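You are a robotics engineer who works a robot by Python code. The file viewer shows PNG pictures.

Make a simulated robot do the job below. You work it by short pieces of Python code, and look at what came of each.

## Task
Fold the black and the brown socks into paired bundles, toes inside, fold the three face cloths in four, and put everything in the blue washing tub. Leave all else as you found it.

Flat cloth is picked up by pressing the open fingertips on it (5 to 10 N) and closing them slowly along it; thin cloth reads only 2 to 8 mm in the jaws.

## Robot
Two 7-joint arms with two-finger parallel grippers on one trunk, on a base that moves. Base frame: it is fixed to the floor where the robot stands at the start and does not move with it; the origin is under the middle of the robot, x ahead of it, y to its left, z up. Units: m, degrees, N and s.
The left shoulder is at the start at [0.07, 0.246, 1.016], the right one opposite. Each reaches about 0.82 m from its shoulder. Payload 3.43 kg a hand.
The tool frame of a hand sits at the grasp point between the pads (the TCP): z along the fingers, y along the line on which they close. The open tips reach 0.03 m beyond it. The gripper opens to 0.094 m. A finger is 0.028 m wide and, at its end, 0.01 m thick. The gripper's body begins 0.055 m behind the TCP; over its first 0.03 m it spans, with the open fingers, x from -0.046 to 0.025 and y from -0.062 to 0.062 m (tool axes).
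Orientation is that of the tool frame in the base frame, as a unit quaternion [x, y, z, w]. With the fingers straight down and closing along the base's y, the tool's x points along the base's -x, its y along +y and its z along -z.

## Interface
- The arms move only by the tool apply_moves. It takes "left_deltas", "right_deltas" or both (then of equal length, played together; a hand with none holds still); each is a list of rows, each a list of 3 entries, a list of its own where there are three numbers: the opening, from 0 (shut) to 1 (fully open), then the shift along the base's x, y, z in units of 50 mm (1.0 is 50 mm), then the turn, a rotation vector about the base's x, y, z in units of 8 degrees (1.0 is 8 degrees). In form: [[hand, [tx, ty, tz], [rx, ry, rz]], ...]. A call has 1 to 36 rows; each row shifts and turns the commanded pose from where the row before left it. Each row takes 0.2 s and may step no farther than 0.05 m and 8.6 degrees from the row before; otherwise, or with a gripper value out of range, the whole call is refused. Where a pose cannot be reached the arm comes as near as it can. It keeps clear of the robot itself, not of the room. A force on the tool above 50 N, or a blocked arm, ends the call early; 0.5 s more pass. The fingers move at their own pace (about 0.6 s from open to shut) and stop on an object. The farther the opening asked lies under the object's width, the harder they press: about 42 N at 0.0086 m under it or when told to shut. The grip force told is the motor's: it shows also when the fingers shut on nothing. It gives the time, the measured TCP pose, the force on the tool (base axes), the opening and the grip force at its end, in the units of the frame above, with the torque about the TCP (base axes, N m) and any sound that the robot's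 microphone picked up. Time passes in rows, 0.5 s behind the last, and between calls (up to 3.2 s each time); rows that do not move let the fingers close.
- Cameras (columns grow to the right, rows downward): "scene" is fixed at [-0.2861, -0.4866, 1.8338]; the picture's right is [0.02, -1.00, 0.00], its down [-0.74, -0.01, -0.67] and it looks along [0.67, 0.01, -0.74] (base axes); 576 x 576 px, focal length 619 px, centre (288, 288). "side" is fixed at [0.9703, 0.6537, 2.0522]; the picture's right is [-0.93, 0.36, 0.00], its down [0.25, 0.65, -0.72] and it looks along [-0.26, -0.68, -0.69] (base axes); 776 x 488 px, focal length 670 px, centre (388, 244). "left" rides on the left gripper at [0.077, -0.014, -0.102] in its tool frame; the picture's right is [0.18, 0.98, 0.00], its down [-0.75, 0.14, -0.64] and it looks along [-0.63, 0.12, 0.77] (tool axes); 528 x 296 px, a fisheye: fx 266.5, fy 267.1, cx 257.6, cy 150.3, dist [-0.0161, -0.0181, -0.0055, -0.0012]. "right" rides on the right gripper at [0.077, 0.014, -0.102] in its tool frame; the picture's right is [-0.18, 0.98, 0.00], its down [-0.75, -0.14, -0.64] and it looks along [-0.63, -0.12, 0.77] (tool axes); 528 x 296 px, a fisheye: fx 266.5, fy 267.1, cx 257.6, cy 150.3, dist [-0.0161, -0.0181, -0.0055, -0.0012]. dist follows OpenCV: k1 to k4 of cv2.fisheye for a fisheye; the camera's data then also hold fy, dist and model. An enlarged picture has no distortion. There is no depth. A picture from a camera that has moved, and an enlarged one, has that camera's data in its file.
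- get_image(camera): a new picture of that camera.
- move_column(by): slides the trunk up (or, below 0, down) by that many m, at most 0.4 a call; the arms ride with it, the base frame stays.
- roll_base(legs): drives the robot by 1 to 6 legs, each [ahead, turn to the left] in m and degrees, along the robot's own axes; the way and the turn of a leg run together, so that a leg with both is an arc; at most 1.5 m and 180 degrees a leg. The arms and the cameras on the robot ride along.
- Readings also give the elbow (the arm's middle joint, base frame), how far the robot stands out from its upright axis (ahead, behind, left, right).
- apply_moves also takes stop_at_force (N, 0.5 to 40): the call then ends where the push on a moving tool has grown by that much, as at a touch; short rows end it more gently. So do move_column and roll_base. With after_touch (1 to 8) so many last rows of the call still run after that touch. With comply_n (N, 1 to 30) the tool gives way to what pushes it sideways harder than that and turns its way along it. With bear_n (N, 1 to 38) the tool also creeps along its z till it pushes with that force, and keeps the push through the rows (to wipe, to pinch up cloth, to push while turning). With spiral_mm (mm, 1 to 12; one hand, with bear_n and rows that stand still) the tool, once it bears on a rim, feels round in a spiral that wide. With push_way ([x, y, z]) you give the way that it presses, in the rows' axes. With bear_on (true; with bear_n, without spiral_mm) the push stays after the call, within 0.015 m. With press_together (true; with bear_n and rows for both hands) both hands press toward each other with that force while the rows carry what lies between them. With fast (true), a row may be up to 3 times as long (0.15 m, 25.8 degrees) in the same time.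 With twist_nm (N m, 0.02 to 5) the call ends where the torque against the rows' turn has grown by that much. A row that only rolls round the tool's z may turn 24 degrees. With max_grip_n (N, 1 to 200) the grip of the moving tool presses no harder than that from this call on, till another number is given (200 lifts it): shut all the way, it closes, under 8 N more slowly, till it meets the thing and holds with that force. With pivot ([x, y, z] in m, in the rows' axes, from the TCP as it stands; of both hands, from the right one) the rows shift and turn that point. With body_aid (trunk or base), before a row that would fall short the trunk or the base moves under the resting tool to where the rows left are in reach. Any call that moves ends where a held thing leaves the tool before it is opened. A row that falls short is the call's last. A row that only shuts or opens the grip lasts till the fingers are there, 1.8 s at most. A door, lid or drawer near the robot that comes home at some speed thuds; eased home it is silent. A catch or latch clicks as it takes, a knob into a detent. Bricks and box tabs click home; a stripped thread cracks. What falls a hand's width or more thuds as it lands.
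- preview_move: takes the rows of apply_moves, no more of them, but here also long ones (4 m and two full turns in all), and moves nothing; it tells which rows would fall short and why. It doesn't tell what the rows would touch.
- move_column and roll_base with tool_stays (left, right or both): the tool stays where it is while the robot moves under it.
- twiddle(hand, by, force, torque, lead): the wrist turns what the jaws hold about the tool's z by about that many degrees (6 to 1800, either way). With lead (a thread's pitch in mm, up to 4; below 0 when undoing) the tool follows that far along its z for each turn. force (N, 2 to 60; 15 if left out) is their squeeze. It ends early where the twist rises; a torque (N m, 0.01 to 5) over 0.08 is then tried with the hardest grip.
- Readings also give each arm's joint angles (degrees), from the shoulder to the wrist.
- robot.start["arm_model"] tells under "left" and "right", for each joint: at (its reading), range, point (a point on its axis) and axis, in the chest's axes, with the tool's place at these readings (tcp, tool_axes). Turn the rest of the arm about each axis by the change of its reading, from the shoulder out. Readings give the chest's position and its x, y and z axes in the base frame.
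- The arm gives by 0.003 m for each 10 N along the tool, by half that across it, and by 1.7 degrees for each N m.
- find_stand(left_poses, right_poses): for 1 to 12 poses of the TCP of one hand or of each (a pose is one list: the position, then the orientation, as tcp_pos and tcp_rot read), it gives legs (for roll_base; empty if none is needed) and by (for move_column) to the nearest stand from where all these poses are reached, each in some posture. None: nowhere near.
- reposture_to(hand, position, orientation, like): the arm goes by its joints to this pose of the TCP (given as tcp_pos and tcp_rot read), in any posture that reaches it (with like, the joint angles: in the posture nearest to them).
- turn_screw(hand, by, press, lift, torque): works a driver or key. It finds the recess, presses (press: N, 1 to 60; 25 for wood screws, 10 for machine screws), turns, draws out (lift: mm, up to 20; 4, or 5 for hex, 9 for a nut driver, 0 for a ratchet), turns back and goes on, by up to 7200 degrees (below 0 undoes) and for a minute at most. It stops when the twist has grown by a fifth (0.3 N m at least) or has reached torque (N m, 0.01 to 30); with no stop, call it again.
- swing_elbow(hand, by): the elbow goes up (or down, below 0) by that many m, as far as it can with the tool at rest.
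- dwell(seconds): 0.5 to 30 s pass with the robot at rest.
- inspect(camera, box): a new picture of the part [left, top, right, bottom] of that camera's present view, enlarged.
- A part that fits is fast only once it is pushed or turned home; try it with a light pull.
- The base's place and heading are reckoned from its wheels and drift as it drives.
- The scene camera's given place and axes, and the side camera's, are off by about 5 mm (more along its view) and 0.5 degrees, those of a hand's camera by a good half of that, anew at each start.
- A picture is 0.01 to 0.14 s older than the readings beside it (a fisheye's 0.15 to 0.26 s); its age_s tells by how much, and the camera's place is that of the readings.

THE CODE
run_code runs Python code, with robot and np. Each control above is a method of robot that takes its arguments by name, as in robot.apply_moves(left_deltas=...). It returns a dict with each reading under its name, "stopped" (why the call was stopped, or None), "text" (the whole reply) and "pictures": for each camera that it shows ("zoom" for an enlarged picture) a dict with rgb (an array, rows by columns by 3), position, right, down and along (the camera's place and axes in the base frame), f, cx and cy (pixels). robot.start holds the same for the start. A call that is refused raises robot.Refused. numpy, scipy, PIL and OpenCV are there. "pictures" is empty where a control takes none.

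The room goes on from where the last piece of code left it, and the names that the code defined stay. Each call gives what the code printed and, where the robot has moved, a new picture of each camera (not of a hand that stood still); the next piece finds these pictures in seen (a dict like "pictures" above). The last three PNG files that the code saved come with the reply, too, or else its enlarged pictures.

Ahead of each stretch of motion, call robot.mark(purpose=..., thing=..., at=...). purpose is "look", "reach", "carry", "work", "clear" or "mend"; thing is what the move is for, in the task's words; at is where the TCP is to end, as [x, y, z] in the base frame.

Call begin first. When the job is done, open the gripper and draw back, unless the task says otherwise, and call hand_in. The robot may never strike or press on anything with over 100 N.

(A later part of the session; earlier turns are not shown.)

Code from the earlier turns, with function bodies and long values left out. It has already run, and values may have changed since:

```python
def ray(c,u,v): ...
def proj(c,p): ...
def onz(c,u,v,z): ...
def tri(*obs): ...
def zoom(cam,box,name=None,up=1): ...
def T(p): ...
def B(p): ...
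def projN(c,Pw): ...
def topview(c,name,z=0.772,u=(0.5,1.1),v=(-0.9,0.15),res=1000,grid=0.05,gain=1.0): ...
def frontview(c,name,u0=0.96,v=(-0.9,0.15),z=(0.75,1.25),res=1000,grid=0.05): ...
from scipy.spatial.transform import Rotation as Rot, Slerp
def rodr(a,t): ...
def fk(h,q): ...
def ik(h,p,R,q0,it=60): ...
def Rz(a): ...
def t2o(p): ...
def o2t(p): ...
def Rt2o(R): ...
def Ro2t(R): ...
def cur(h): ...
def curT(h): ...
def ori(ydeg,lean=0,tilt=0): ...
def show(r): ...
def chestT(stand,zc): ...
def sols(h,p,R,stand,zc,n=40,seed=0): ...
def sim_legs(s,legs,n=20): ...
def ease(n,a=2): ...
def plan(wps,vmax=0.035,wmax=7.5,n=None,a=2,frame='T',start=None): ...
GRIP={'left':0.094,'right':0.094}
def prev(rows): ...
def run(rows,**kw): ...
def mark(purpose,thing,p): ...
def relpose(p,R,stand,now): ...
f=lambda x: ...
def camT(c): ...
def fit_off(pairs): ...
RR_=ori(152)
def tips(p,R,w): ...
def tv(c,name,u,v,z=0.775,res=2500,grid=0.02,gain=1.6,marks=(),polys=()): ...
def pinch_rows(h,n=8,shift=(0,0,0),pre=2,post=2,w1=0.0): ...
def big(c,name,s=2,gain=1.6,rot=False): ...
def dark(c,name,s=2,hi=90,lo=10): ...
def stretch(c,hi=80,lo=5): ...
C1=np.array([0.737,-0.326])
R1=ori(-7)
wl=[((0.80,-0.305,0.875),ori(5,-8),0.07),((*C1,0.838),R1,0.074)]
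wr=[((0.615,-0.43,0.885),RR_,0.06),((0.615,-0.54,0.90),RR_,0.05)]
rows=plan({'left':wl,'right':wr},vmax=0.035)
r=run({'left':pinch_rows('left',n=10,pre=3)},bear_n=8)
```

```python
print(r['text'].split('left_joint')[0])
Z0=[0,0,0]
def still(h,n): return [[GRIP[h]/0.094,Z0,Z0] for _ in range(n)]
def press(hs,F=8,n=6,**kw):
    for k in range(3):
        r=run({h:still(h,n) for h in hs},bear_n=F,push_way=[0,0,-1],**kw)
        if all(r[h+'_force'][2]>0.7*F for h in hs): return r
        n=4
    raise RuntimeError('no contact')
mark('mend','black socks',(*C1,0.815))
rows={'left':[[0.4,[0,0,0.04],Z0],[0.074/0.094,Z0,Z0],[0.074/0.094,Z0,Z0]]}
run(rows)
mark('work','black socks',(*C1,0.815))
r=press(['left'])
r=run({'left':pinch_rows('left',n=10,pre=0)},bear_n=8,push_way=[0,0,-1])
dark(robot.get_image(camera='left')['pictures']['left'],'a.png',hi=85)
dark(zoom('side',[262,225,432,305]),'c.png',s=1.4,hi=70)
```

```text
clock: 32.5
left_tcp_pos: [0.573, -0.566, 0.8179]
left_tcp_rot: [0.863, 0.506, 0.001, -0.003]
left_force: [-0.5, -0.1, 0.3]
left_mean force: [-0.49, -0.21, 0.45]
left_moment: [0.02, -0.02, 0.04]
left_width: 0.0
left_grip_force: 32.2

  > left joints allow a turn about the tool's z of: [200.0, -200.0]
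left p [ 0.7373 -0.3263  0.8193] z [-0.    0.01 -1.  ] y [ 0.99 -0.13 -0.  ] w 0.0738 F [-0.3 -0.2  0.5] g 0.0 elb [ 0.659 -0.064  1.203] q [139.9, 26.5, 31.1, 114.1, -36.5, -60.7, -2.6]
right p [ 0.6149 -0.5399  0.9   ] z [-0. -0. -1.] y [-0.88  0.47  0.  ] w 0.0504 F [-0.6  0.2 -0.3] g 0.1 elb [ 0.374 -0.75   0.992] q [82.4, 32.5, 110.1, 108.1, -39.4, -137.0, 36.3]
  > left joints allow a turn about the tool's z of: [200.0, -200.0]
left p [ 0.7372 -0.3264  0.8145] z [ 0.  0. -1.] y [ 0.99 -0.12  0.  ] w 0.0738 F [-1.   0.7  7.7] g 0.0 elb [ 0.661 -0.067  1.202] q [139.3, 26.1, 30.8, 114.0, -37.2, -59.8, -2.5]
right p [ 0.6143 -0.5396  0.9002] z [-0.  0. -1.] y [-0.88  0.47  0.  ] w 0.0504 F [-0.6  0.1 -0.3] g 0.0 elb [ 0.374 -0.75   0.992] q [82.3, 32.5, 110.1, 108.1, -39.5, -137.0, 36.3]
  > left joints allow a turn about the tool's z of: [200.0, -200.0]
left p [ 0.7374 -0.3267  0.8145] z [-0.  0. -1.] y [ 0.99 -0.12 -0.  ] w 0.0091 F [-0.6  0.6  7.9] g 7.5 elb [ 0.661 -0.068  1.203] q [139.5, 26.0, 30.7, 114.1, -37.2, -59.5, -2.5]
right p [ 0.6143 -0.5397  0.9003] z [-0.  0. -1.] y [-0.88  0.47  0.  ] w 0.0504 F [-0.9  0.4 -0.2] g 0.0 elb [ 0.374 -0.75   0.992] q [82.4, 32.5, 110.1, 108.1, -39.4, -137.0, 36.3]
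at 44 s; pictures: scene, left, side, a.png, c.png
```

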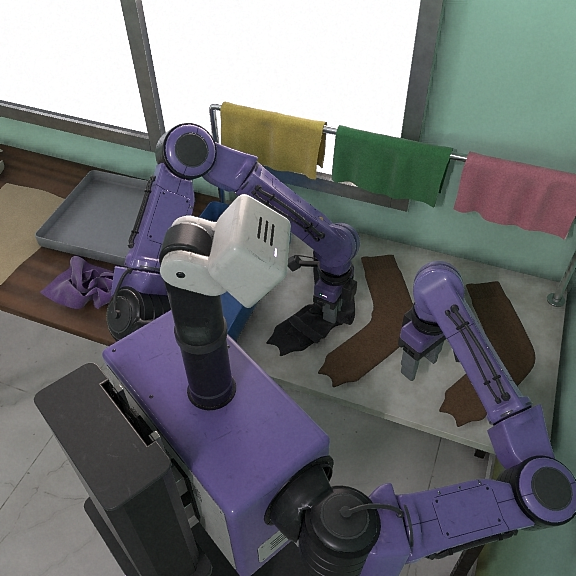

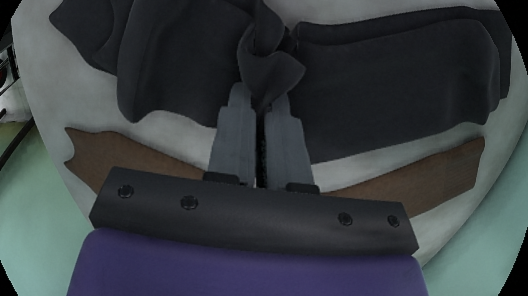

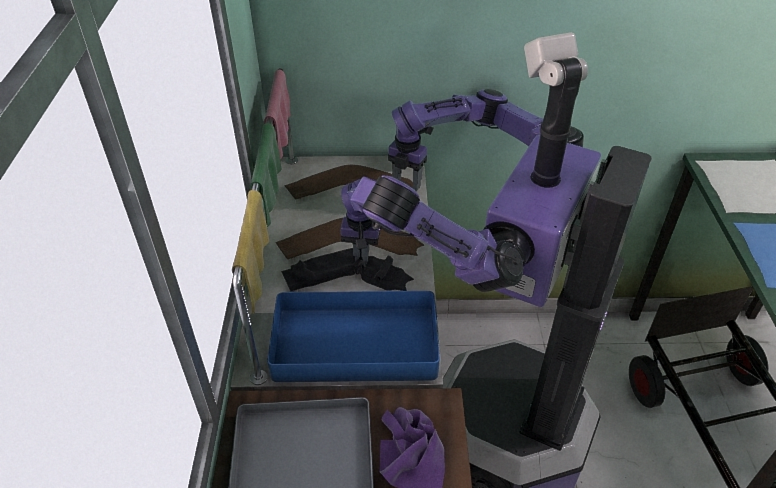

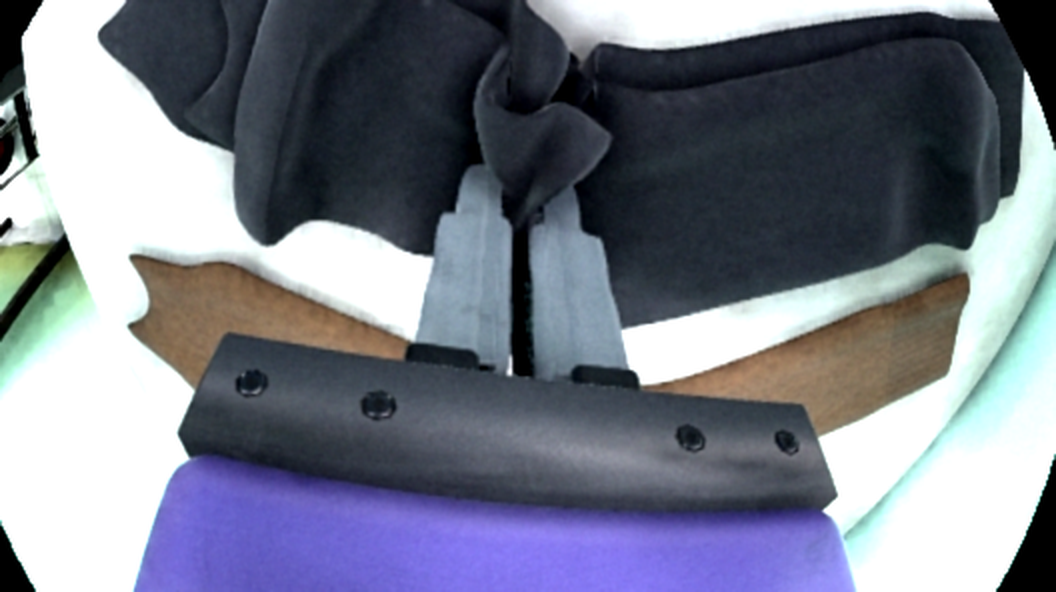

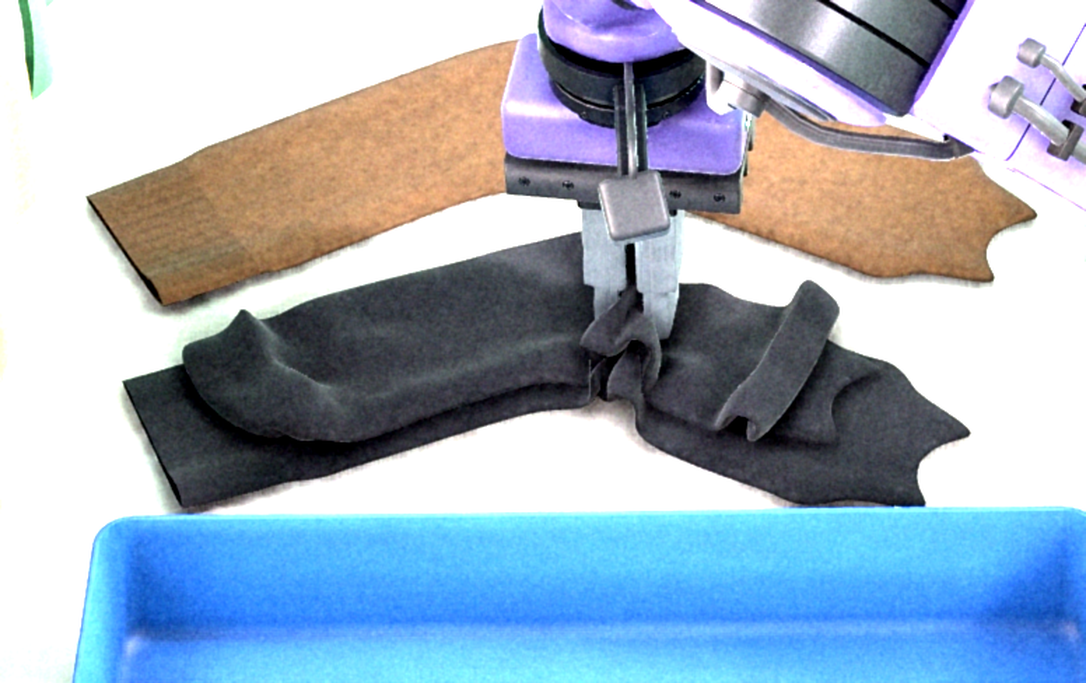

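```python
wl=[((0.752,-0.322,0.85),ori(-5,0,-3),0),((0.80,-0.308,0.91),ori(2,0,-8),0),((0.852,-0.293,0.968),ori(8,0,-12),0)]
rows=plan({'left':wl},vmax=0.018)
mark('work','black socks',(0.852,-0.293,0.968))
r=run(rows)
dark(robot.get_image(camera='left')['pictures']['left'],'a.png',hi=85)
dark(zoom('side',[252,190,422,305]),'c.png',s=1.4,hi=80)
```

```text
> left joints allow a turn about the tool's z of: [200.0, -210.0]
left p [ 0.8516 -0.2922  0.9639] z [ 0.2   0.03 -0.98] y [0.97 0.13 0.2 ] w 0.0088 F [-0.8 -0.3  0. ] g 6.4 elb [ 0.619 -0.039  1.241] q [153.4, 26.9, 25.7, 98.1, -26.3, -77.2, 0.3]
right p [ 0.6149 -0.5399  0.9   ] z [-0. -0. -1.] y [-0.88  0.47  0.  ] w 0.0504 F [-0.5  0.2 -0.2] g 0.1 elb [ 0.374 -0.75   0.992] q [82.4, 32.5, 110.1, 108.1, -39.4, -137.0, 36.3]
at 48 s; pictures: scene, left, side, a.png, c.png
```

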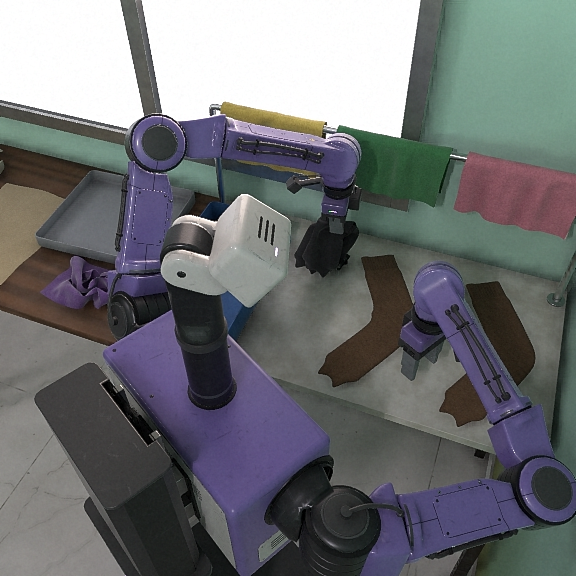

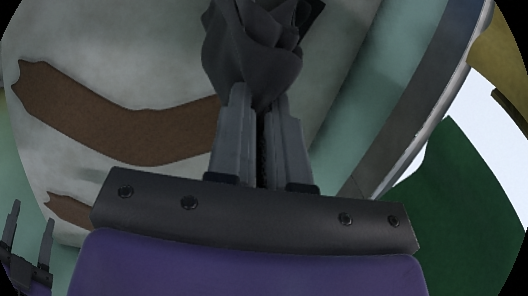

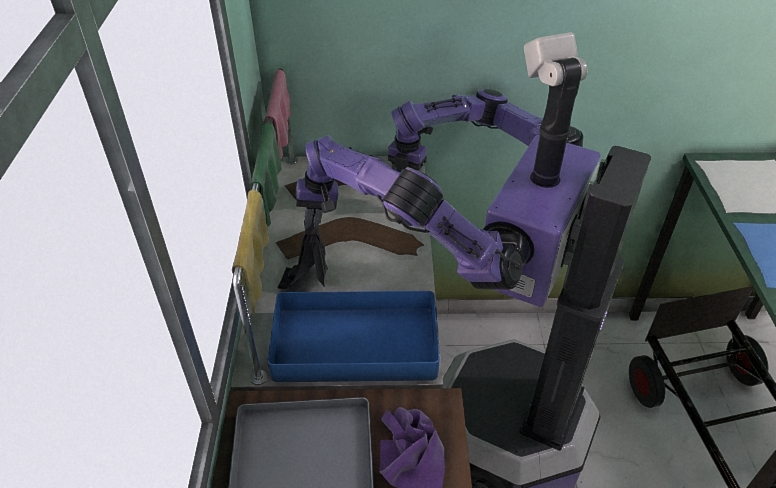

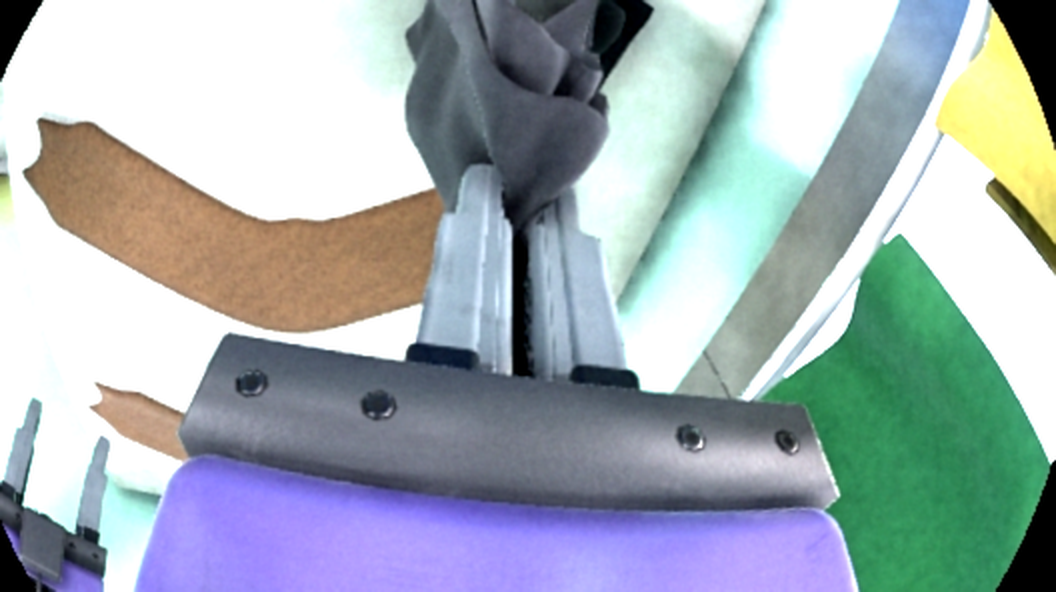

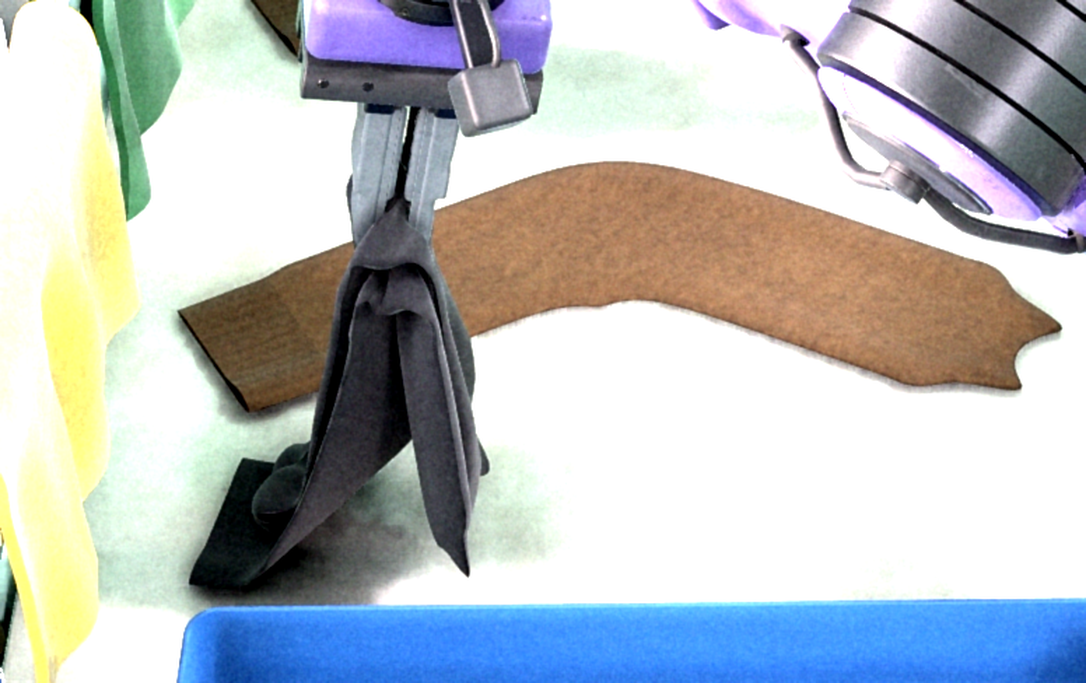

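```python
Zs=zoom('scene',[285,200,375,290]); dark(Zs,'a.png',s=1.4,hi=70)
Zd=zoom('side',[262,205,352,300]); dark(Zd,'b.png',s=1.6,hi=70)
print(Zs['rgb'].shape,Zd['rgb'].shape)
```

```text
(576, 576, 3) (488, 776, 3)
at 48 s; pictures: a.png, b.png
```

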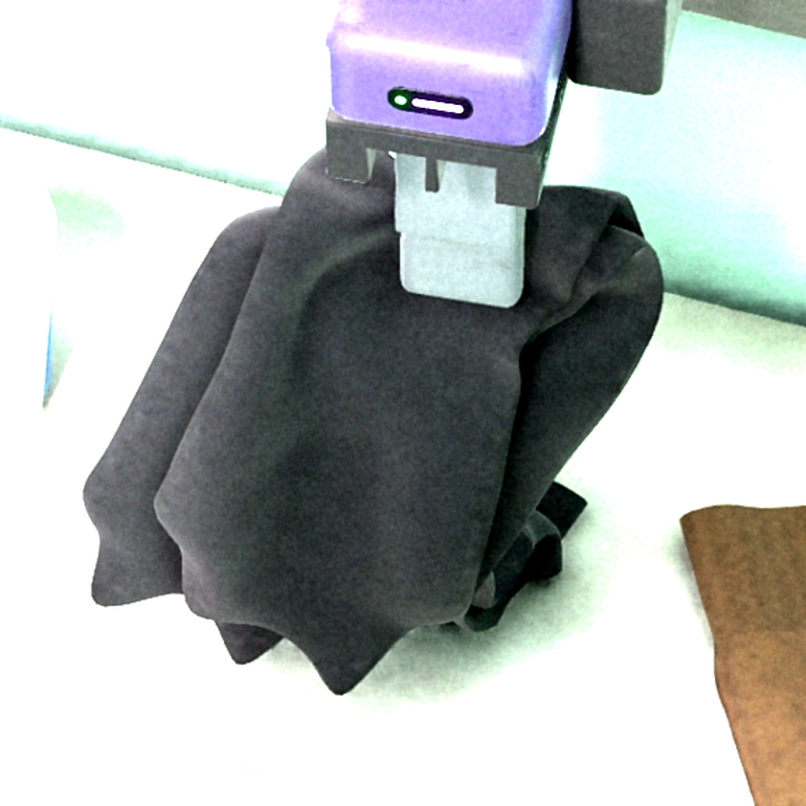

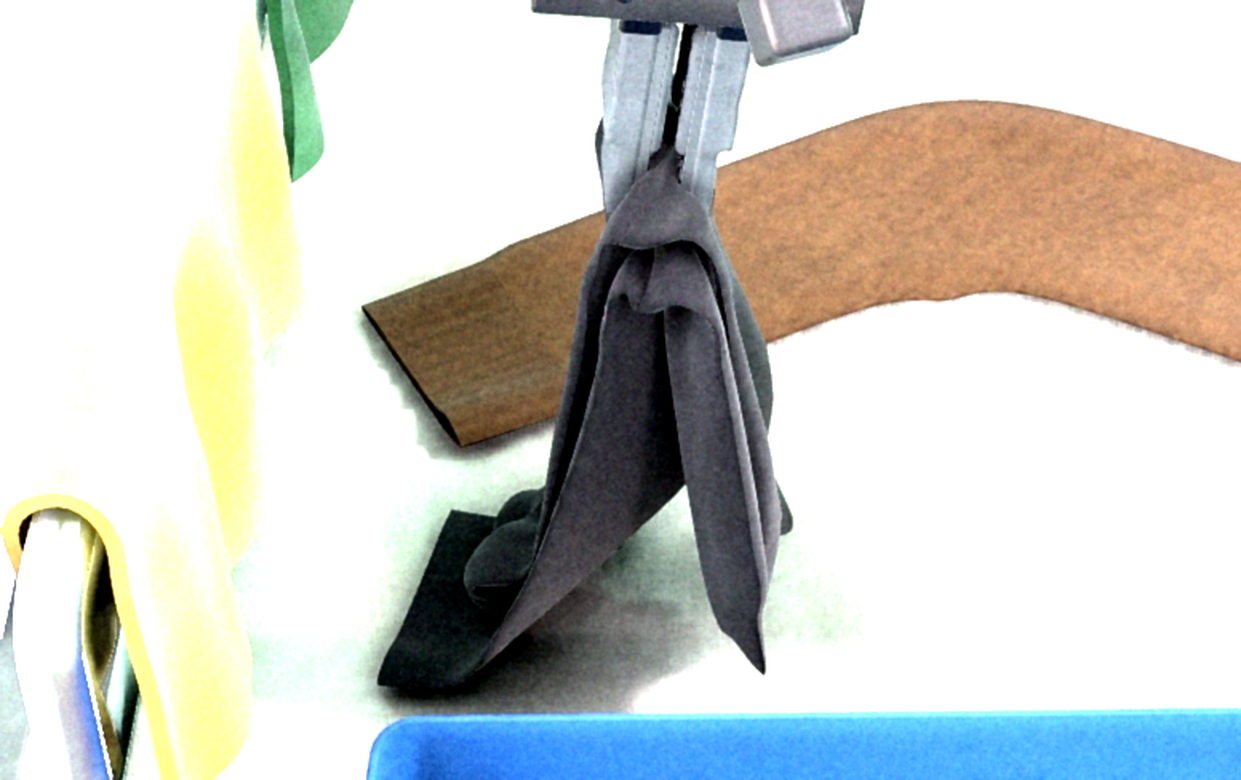

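```python
for n,a,b in [('lower toe L',(97,603),(763,672)),('top toe tip',(340,693),(790,530)),('cuff R',(586,503),(452,511))]:
    p,e=tri((Zs,a[0]/1.4,a[1]/1.4),(Zd,b[0]/1.6,b[1]/1.6)); print(n,T(p),e)
print('cuff L',T(onz(Zd,378/1.6,684/1.6,0.774)))
for v in (-0.26,-0.28):
    o,d=ray(Zs,240/1.4,662/1.4); o=T(o);d=T(d); print('lower tip',o+d*(0.81-o[0])/d[0])
print('fingertip px',proj(Zs,B(curT('left')[0]+curT('left')[1]@[0,-0.014,0.03]))*1.4,proj(Zd,B(curT('left')[0]+curT('left')[1]@[0.014,0,0.03]))*1.6)
```

```text
lower toe L [ 0.8351 -0.2115  0.7988] [0.0029, 0.0029]
top toe tip [ 0.8313 -0.2788  0.7934] [0.0039, 0.0039]
cuff R [ 0.9442 -0.3118  0.7692] [0.0034, 0.0034]
cuff L [ 0.9564 -0.228   0.774 ]
lower tip [ 0.81   -0.2611  0.8233]
lower tip [ 0.81   -0.2611  0.8233]
fingertip px [428.0211 287.9641] [669.8153 197.3804]
at 48 s; pictures: none, as the robot has not moved
```

```python
ph=-14;a=np.array([np.cos(np.radians(ph)),np.sin(np.radians(ph))]);P0=np.array([0.878,-0.336])
wl=[((0.872,-0.322,0.958),ori(-5,0,-12),0),((*P0,0.943),ori(ph,0,-12),0),((*(P0-0.022*a),0.928),ori(ph,0,-13),0),((*(P0-0.07*a),0.884),ori(ph,0,-17),0),((*(P0-0.115*a),0.845),ori(ph,0,-22),0),((*(P0-0.138*a),0.829),ori(ph,0,-25),0)]
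rows=plan({'left':wl},vmax=0.015,wmax=5)
mark('work','black socks',wl[-1][0])
r=run(rows)
dark(robot.get_image(camera='left')['pictures']['left'],'a.png',hi=85)
dark(zoom('side',[262,215,402,305]),'c.png',s=1.4,hi=80)
dark(zoom('scene',[275,225,385,335]),'b.png',s=1.2,hi=70)
```

```text
> left joints allow a turn about the tool's z of: [200.0, -240.0]
left p [ 0.7438 -0.3033  0.8293] z [ 0.41 -0.1  -0.91] y [ 0.88 -0.22  0.42] w 0.0088 F [-0.7 -0.2 -0.1] g 6.4 elb [ 0.607 -0.068  1.252] q [154.0, 19.8, 22.0, 132.4, -77.5, -41.0, 21.0]
right p [ 0.6149 -0.5399  0.9   ] z [-0. -0. -1.] y [-0.88  0.47  0.  ] w 0.0504 F [-0.7  0.3  0. ] g 0.1 elb [ 0.374 -0.75   0.992] q [82.5, 32.5, 110.1, 108.0, -39.3, -137.0, 36.4]
at 52 s; pictures: scene, left, side, a.png, c.png, b.png
```

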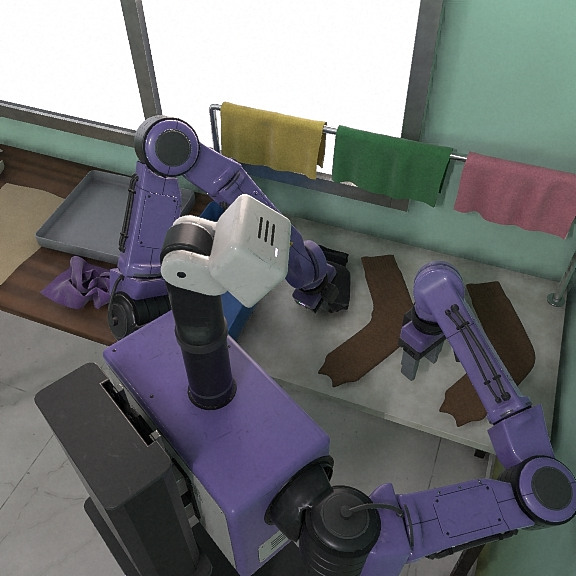

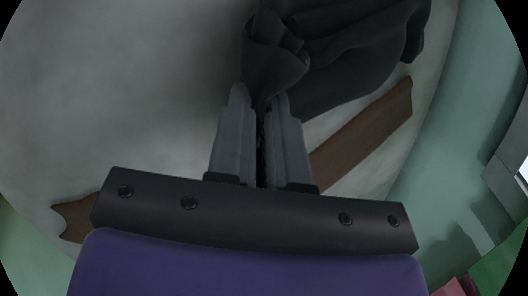

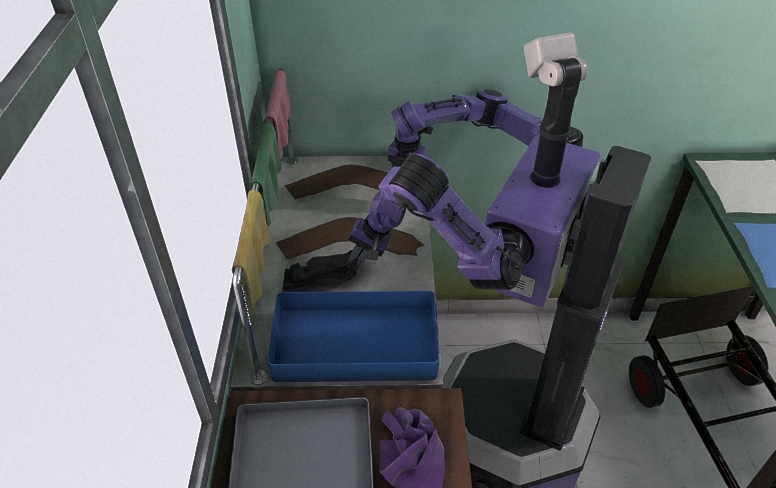

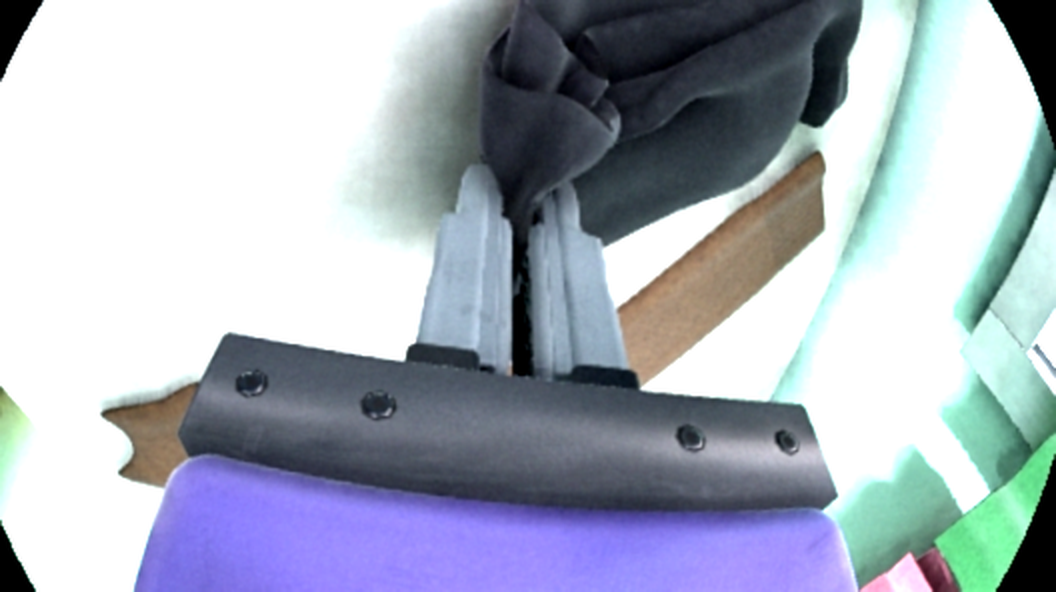

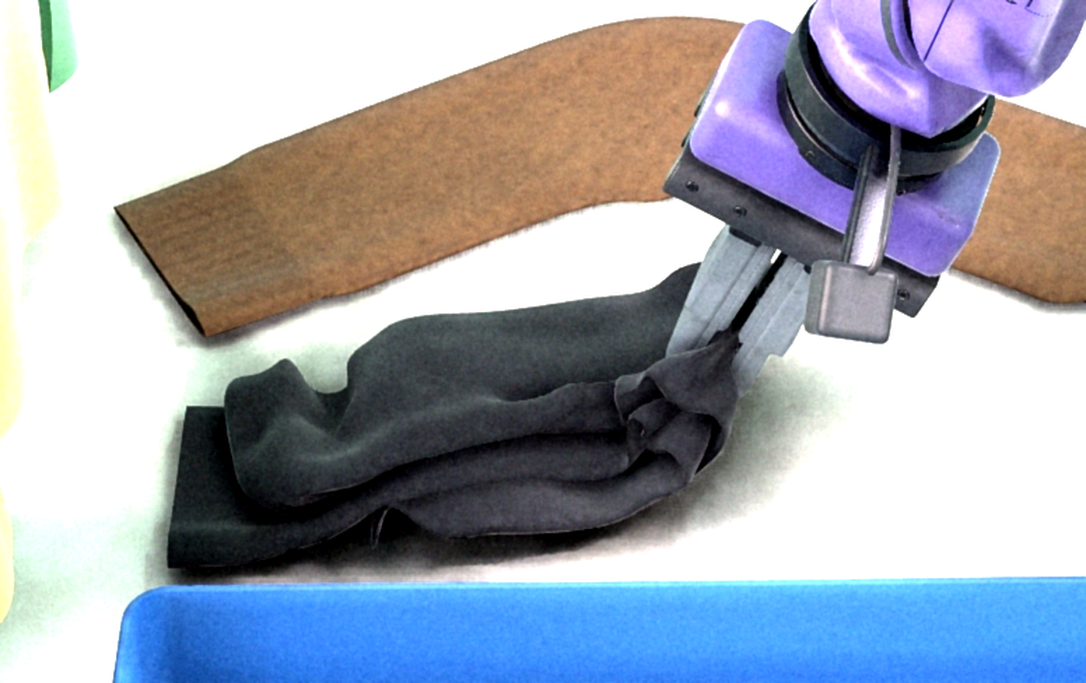

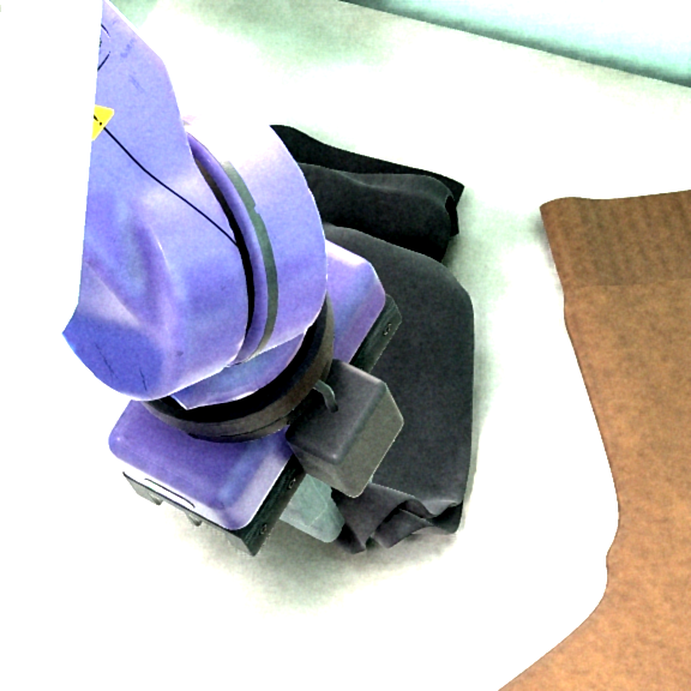

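```python
p=curT('left')[0]
wl=[(p+[-0.022,-0.001,0.0],ori(-17,0,-30),0),(p+[-0.045,-0.002,-0.003],ori(-20,0,-33),0)]
rows=plan({'left':wl},vmax=0.012,wmax=4); prev(rows)
mark('work','black socks',wl[-1][0])
r=run(rows)
dark(zoom('side',[272,220,402,305]),'c.png',s=1.4,hi=80)
dark(zoom('scene',[275,235,385,345]),'b.png',s=1.2,hi=70)
```

```text
6 rows: every row is in reach
  > left joints allow a turn about the tool's z of: [260.0, -130.0]
left p [ 0.6991 -0.3053  0.8263] z [ 0.52 -0.19 -0.84] y [ 0.78 -0.29  0.55] w 0.0088 F [-0.8 -0.5  0. ] g 6.3 elb [ 0.589 -0.082  1.264] q [156.7, 15.8, 25.0, 143.9, -102.0, -42.5, 47.3]
right p [ 0.6149 -0.5398  0.9   ] z [-0. -0. -1.] y [-0.88  0.47  0.  ] w 0.0504 F [-0.6  0.3  0. ] g 0.0 elb [ 0.374 -0.75   0.992] q [82.5, 32.5, 110.1, 108.0, -39.3, -137.0, 36.4]
at 54 s; pictures: scene, left, side, c.png, b.png
```

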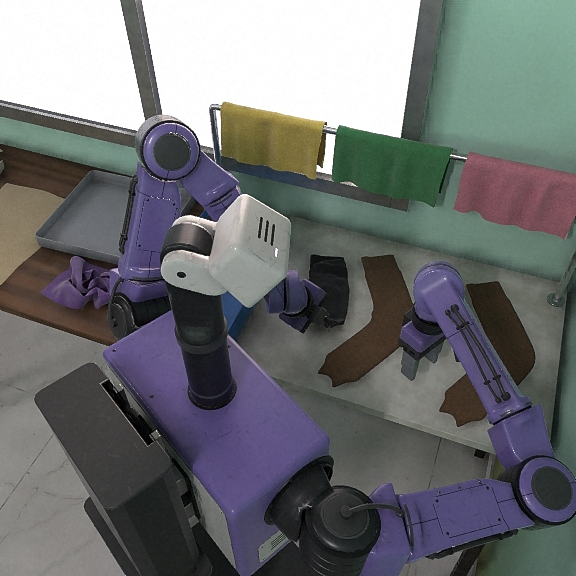

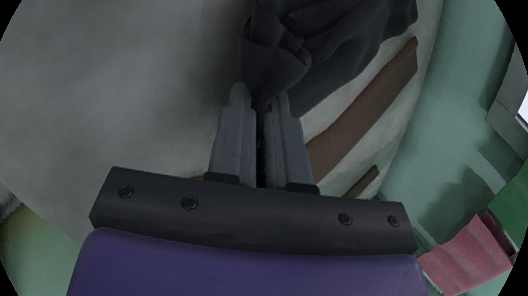

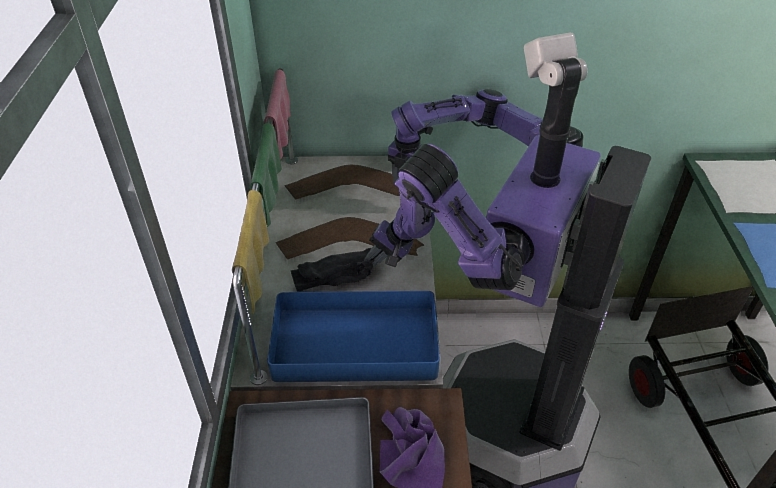

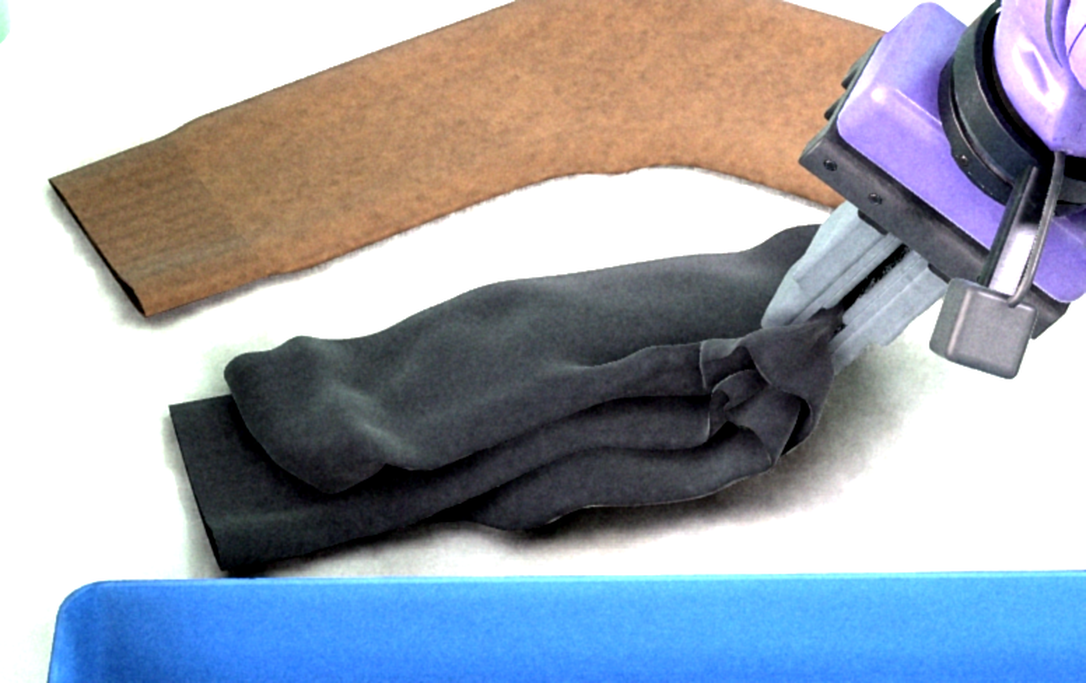

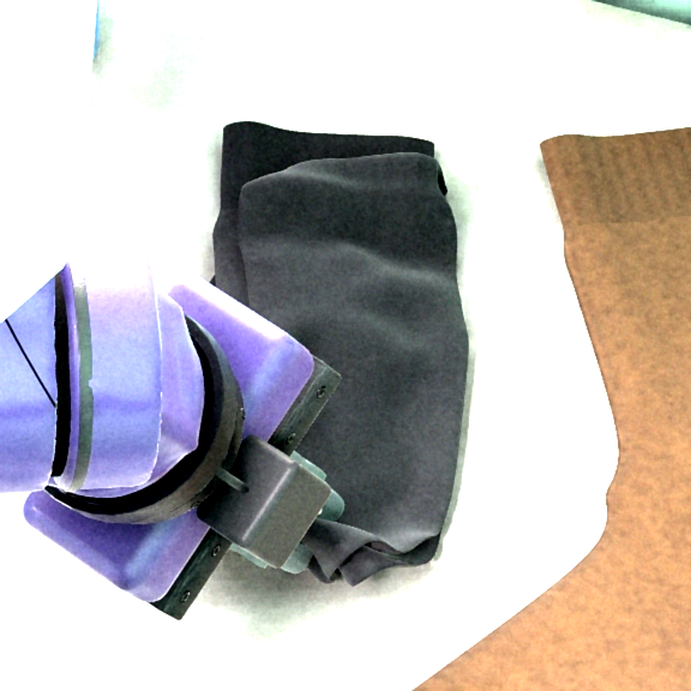

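```python
p=curT('left')[0]
def chain(h_segments):
    """h_segments: list of (wps,kwargs) planned one after another"""
    G0=dict(GRIP); st=None; out=None
    for wps,kw in h_segments:
        if st is None: st={h:cur(h) for h in wps}
        rows=plan(wps,start=st,**kw)
        for h in wps:
            p,R,_=st[h]
            for r_ in rows[h]:
                p=p+0.05*np.array(r_[1]); R=Rot.from_rotvec(np.radians(8*np.array(r_[2]))).as_matrix()@R
            st[h]=(p,R,0); GRIP[h]=rows[h][-1][0]*0.094
        out=rows if out is None else {h:out[h]+rows[h] for h in out}
    GRIP.update(G0); return out
GRIP['left']=0.008
rows=chain([({'left':[(p+[0.0,0,0.006],ori(-20,0,-24),0.045)]},dict(n=4,a=0)),
            ({'left':[(p+[0.0,0.002,0.04],ori(-15,0,-12),0.06),((0.74,-0.30,0.89),ori(-5,0,-4),0.064),((0.795,-0.297,0.865),ori(6),0.064)]},dict(vmax=0.025))])
mark('reach','black socks',(0.795,-0.297,0.82))
r=run(rows)
tv(stretch(robot.get_image(camera='left')['pictures']['left'],85),'a.png',(0.64,0.96),(-0.42,-0.18),z=0.793,res=2200,gain=1,polys=tips(*curT('left')))
dark(zoom('side',[272,220,402,305]),'c.png',s=1.4,hi=80)
dark(zoom('scene',[275,235,385,345]),'b.png',s=1.2,hi=70)
```

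```text
> left joints allow a turn about the tool's z of: [200.0, -200.0]
left p [ 0.795  -0.297   0.8651] z [-0.    0.01 -1.  ] y [ 0.99  0.1  -0.  ] w 0.0637 F [-0.4 -0.3  0.3] g 0.0 elb [ 0.644 -0.047  1.219] q [146.2, 27.8, 24.3, 106.6, -25.4, -67.5, -2.6]
right p [ 0.615 -0.54   0.9  ] z [-0. -0. -1.] y [-0.88  0.47  0.  ] w 0.0504 F [-0.8  0.2 -0.3] g 0.0 elb [ 0.374 -0.75   0.992] q [82.5, 32.5, 110.1, 108.0, -39.3, -137.0, 36.4]
at 57 s; pictures: scene, left, side, a.png, c.png, b.png
```

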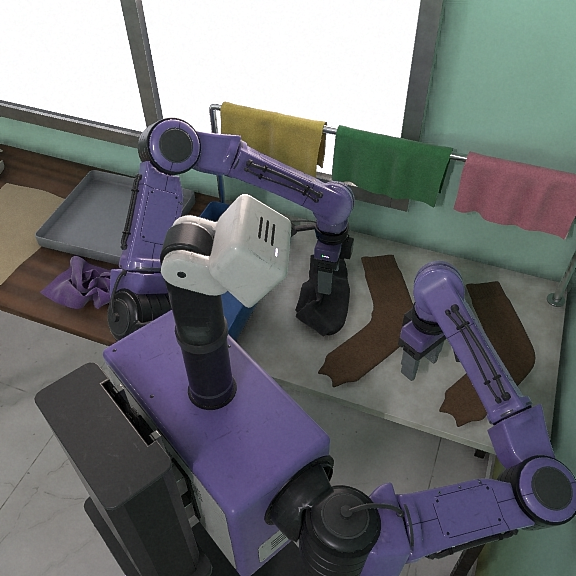

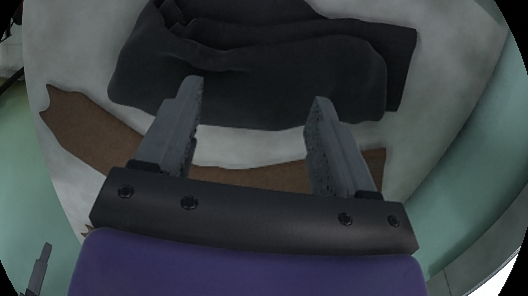

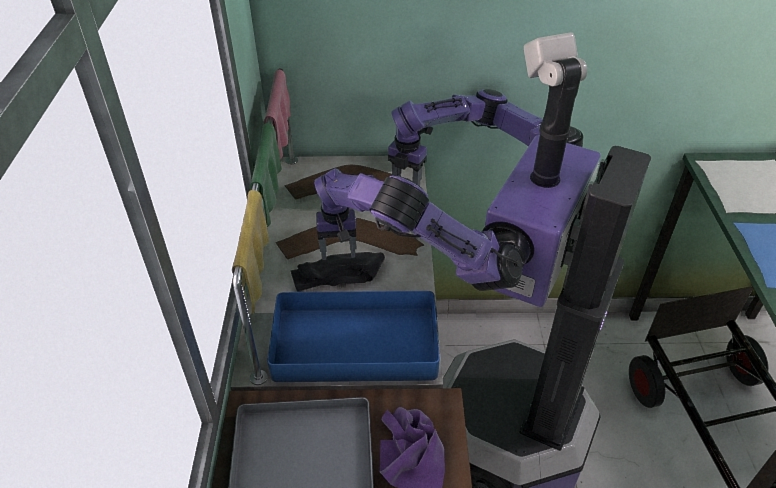

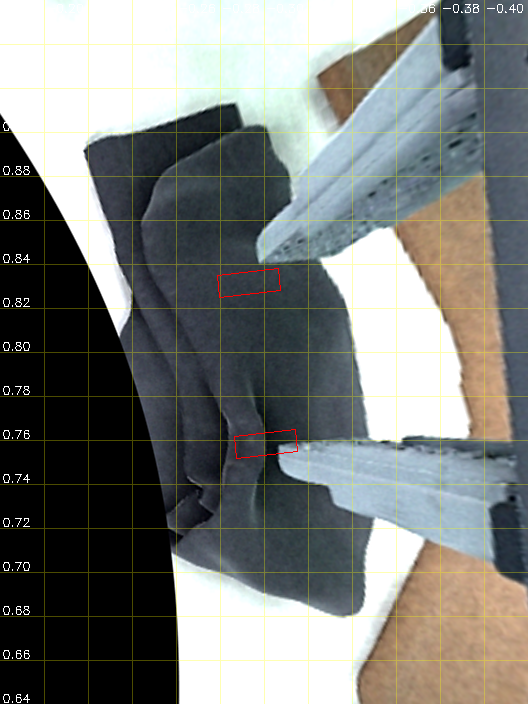

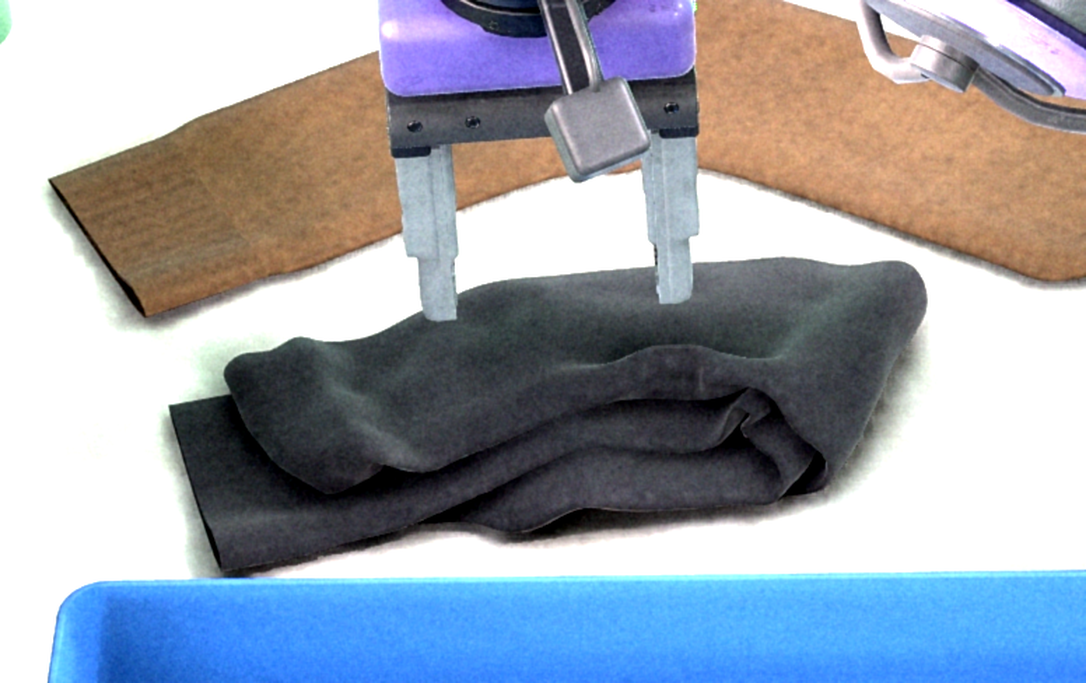

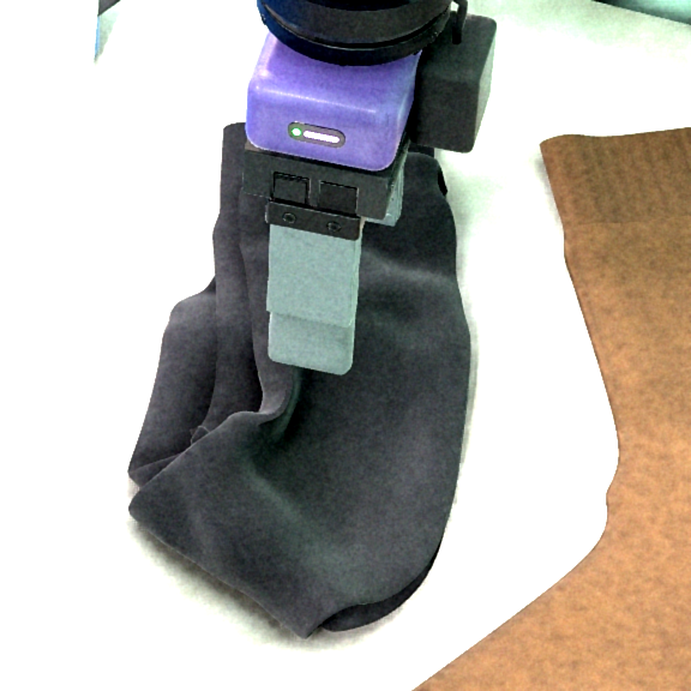

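```python
C2=np.array([0.789,-0.291])
rows=plan({'left':[((*C2,0.826),ori(7),0.072)]},vmax=0.015)
mark('reach','black socks',(*C2,0.818))
run(rows)
mark('work','black socks',(*C2,0.818))
r=press(['left'],F=9)
r=run({'left':pinch_rows('left',n=10,pre=0,post=3)},bear_n=9,push_way=[0,0,-1])
dark(robot.get_image(camera='left')['pictures']['left'],'a.png',hi=85)
dark(zoom('side',[272,220,402,305]),'c.png',s=1.4,hi=80)
```

```text
> left joints allow a turn about the tool's z of: [200.0, -200.0]
left p [ 0.7894 -0.2908  0.8265] z [ 0.   -0.01 -1.  ] y [0.99 0.12 0.  ] w 0.0707 F [-0.7  0.1  0.9] g 0.1 elb [ 0.655 -0.049  1.208] q [142.9, 28.4, 22.9, 109.4, -31.8, -60.3, -1.3]
right p [ 0.6149 -0.5398  0.8999] z [-0. -0. -1.] y [-0.88  0.47  0.  ] w 0.0504 F [-0.6  0.2 -0.2] g 0.1 elb [ 0.374 -0.75   0.992] q [82.3, 32.5, 110.1, 108.1, -39.5, -137.0, 36.3]
  > left joints allow a turn about the tool's z of: [200.0, -200.0]
left p [ 0.7891 -0.2909  0.8187] z [ 0.   -0.01 -1.  ] y [0.99 0.12 0.  ] w 0.0707 F [-0.4  0.2  6.7] g 0.0 elb [ 0.657 -0.051  1.205] q [141.8, 28.1, 22.6, 109.3, -32.6, -59.0, -1.5]
right p [ 0.6144 -0.5398  0.9002] z [-0.  0. -1.] y [-0.88  0.47  0.  ] w 0.0504 F [-0.9  0.3 -0.2] g 0.1 elb [ 0.374 -0.75   0.992] q [82.3, 32.5, 110.1, 108.1, -39.5, -137.0, 36.3]
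  > left joints allow a turn about the tool's z of: [200.0, -200.0]
left p [ 0.7891 -0.2911  0.8187] z [ 0. -0. -1.] y [0.99 0.12 0.  ] w 0.0119 F [-0.6  0.6  9.5] g 41.4 elb [ 0.658 -0.052  1.205] q [141.9, 27.9, 22.6, 109.2, -32.6, -58.8, -1.7]
right p [ 0.6142 -0.5398  0.9004] z [-0.  0. -1.] y [-0.88  0.47  0.  ] w 0.0504 F [-0.8  0.2 -0.4] g 0.0 elb [ 0.374 -0.75   0.992] q [82.3, 32.5, 110.1, 108.1, -39.5, -137.0, 36.3]
at 63 s; pictures: scene, left, side, a.png, c.png
```

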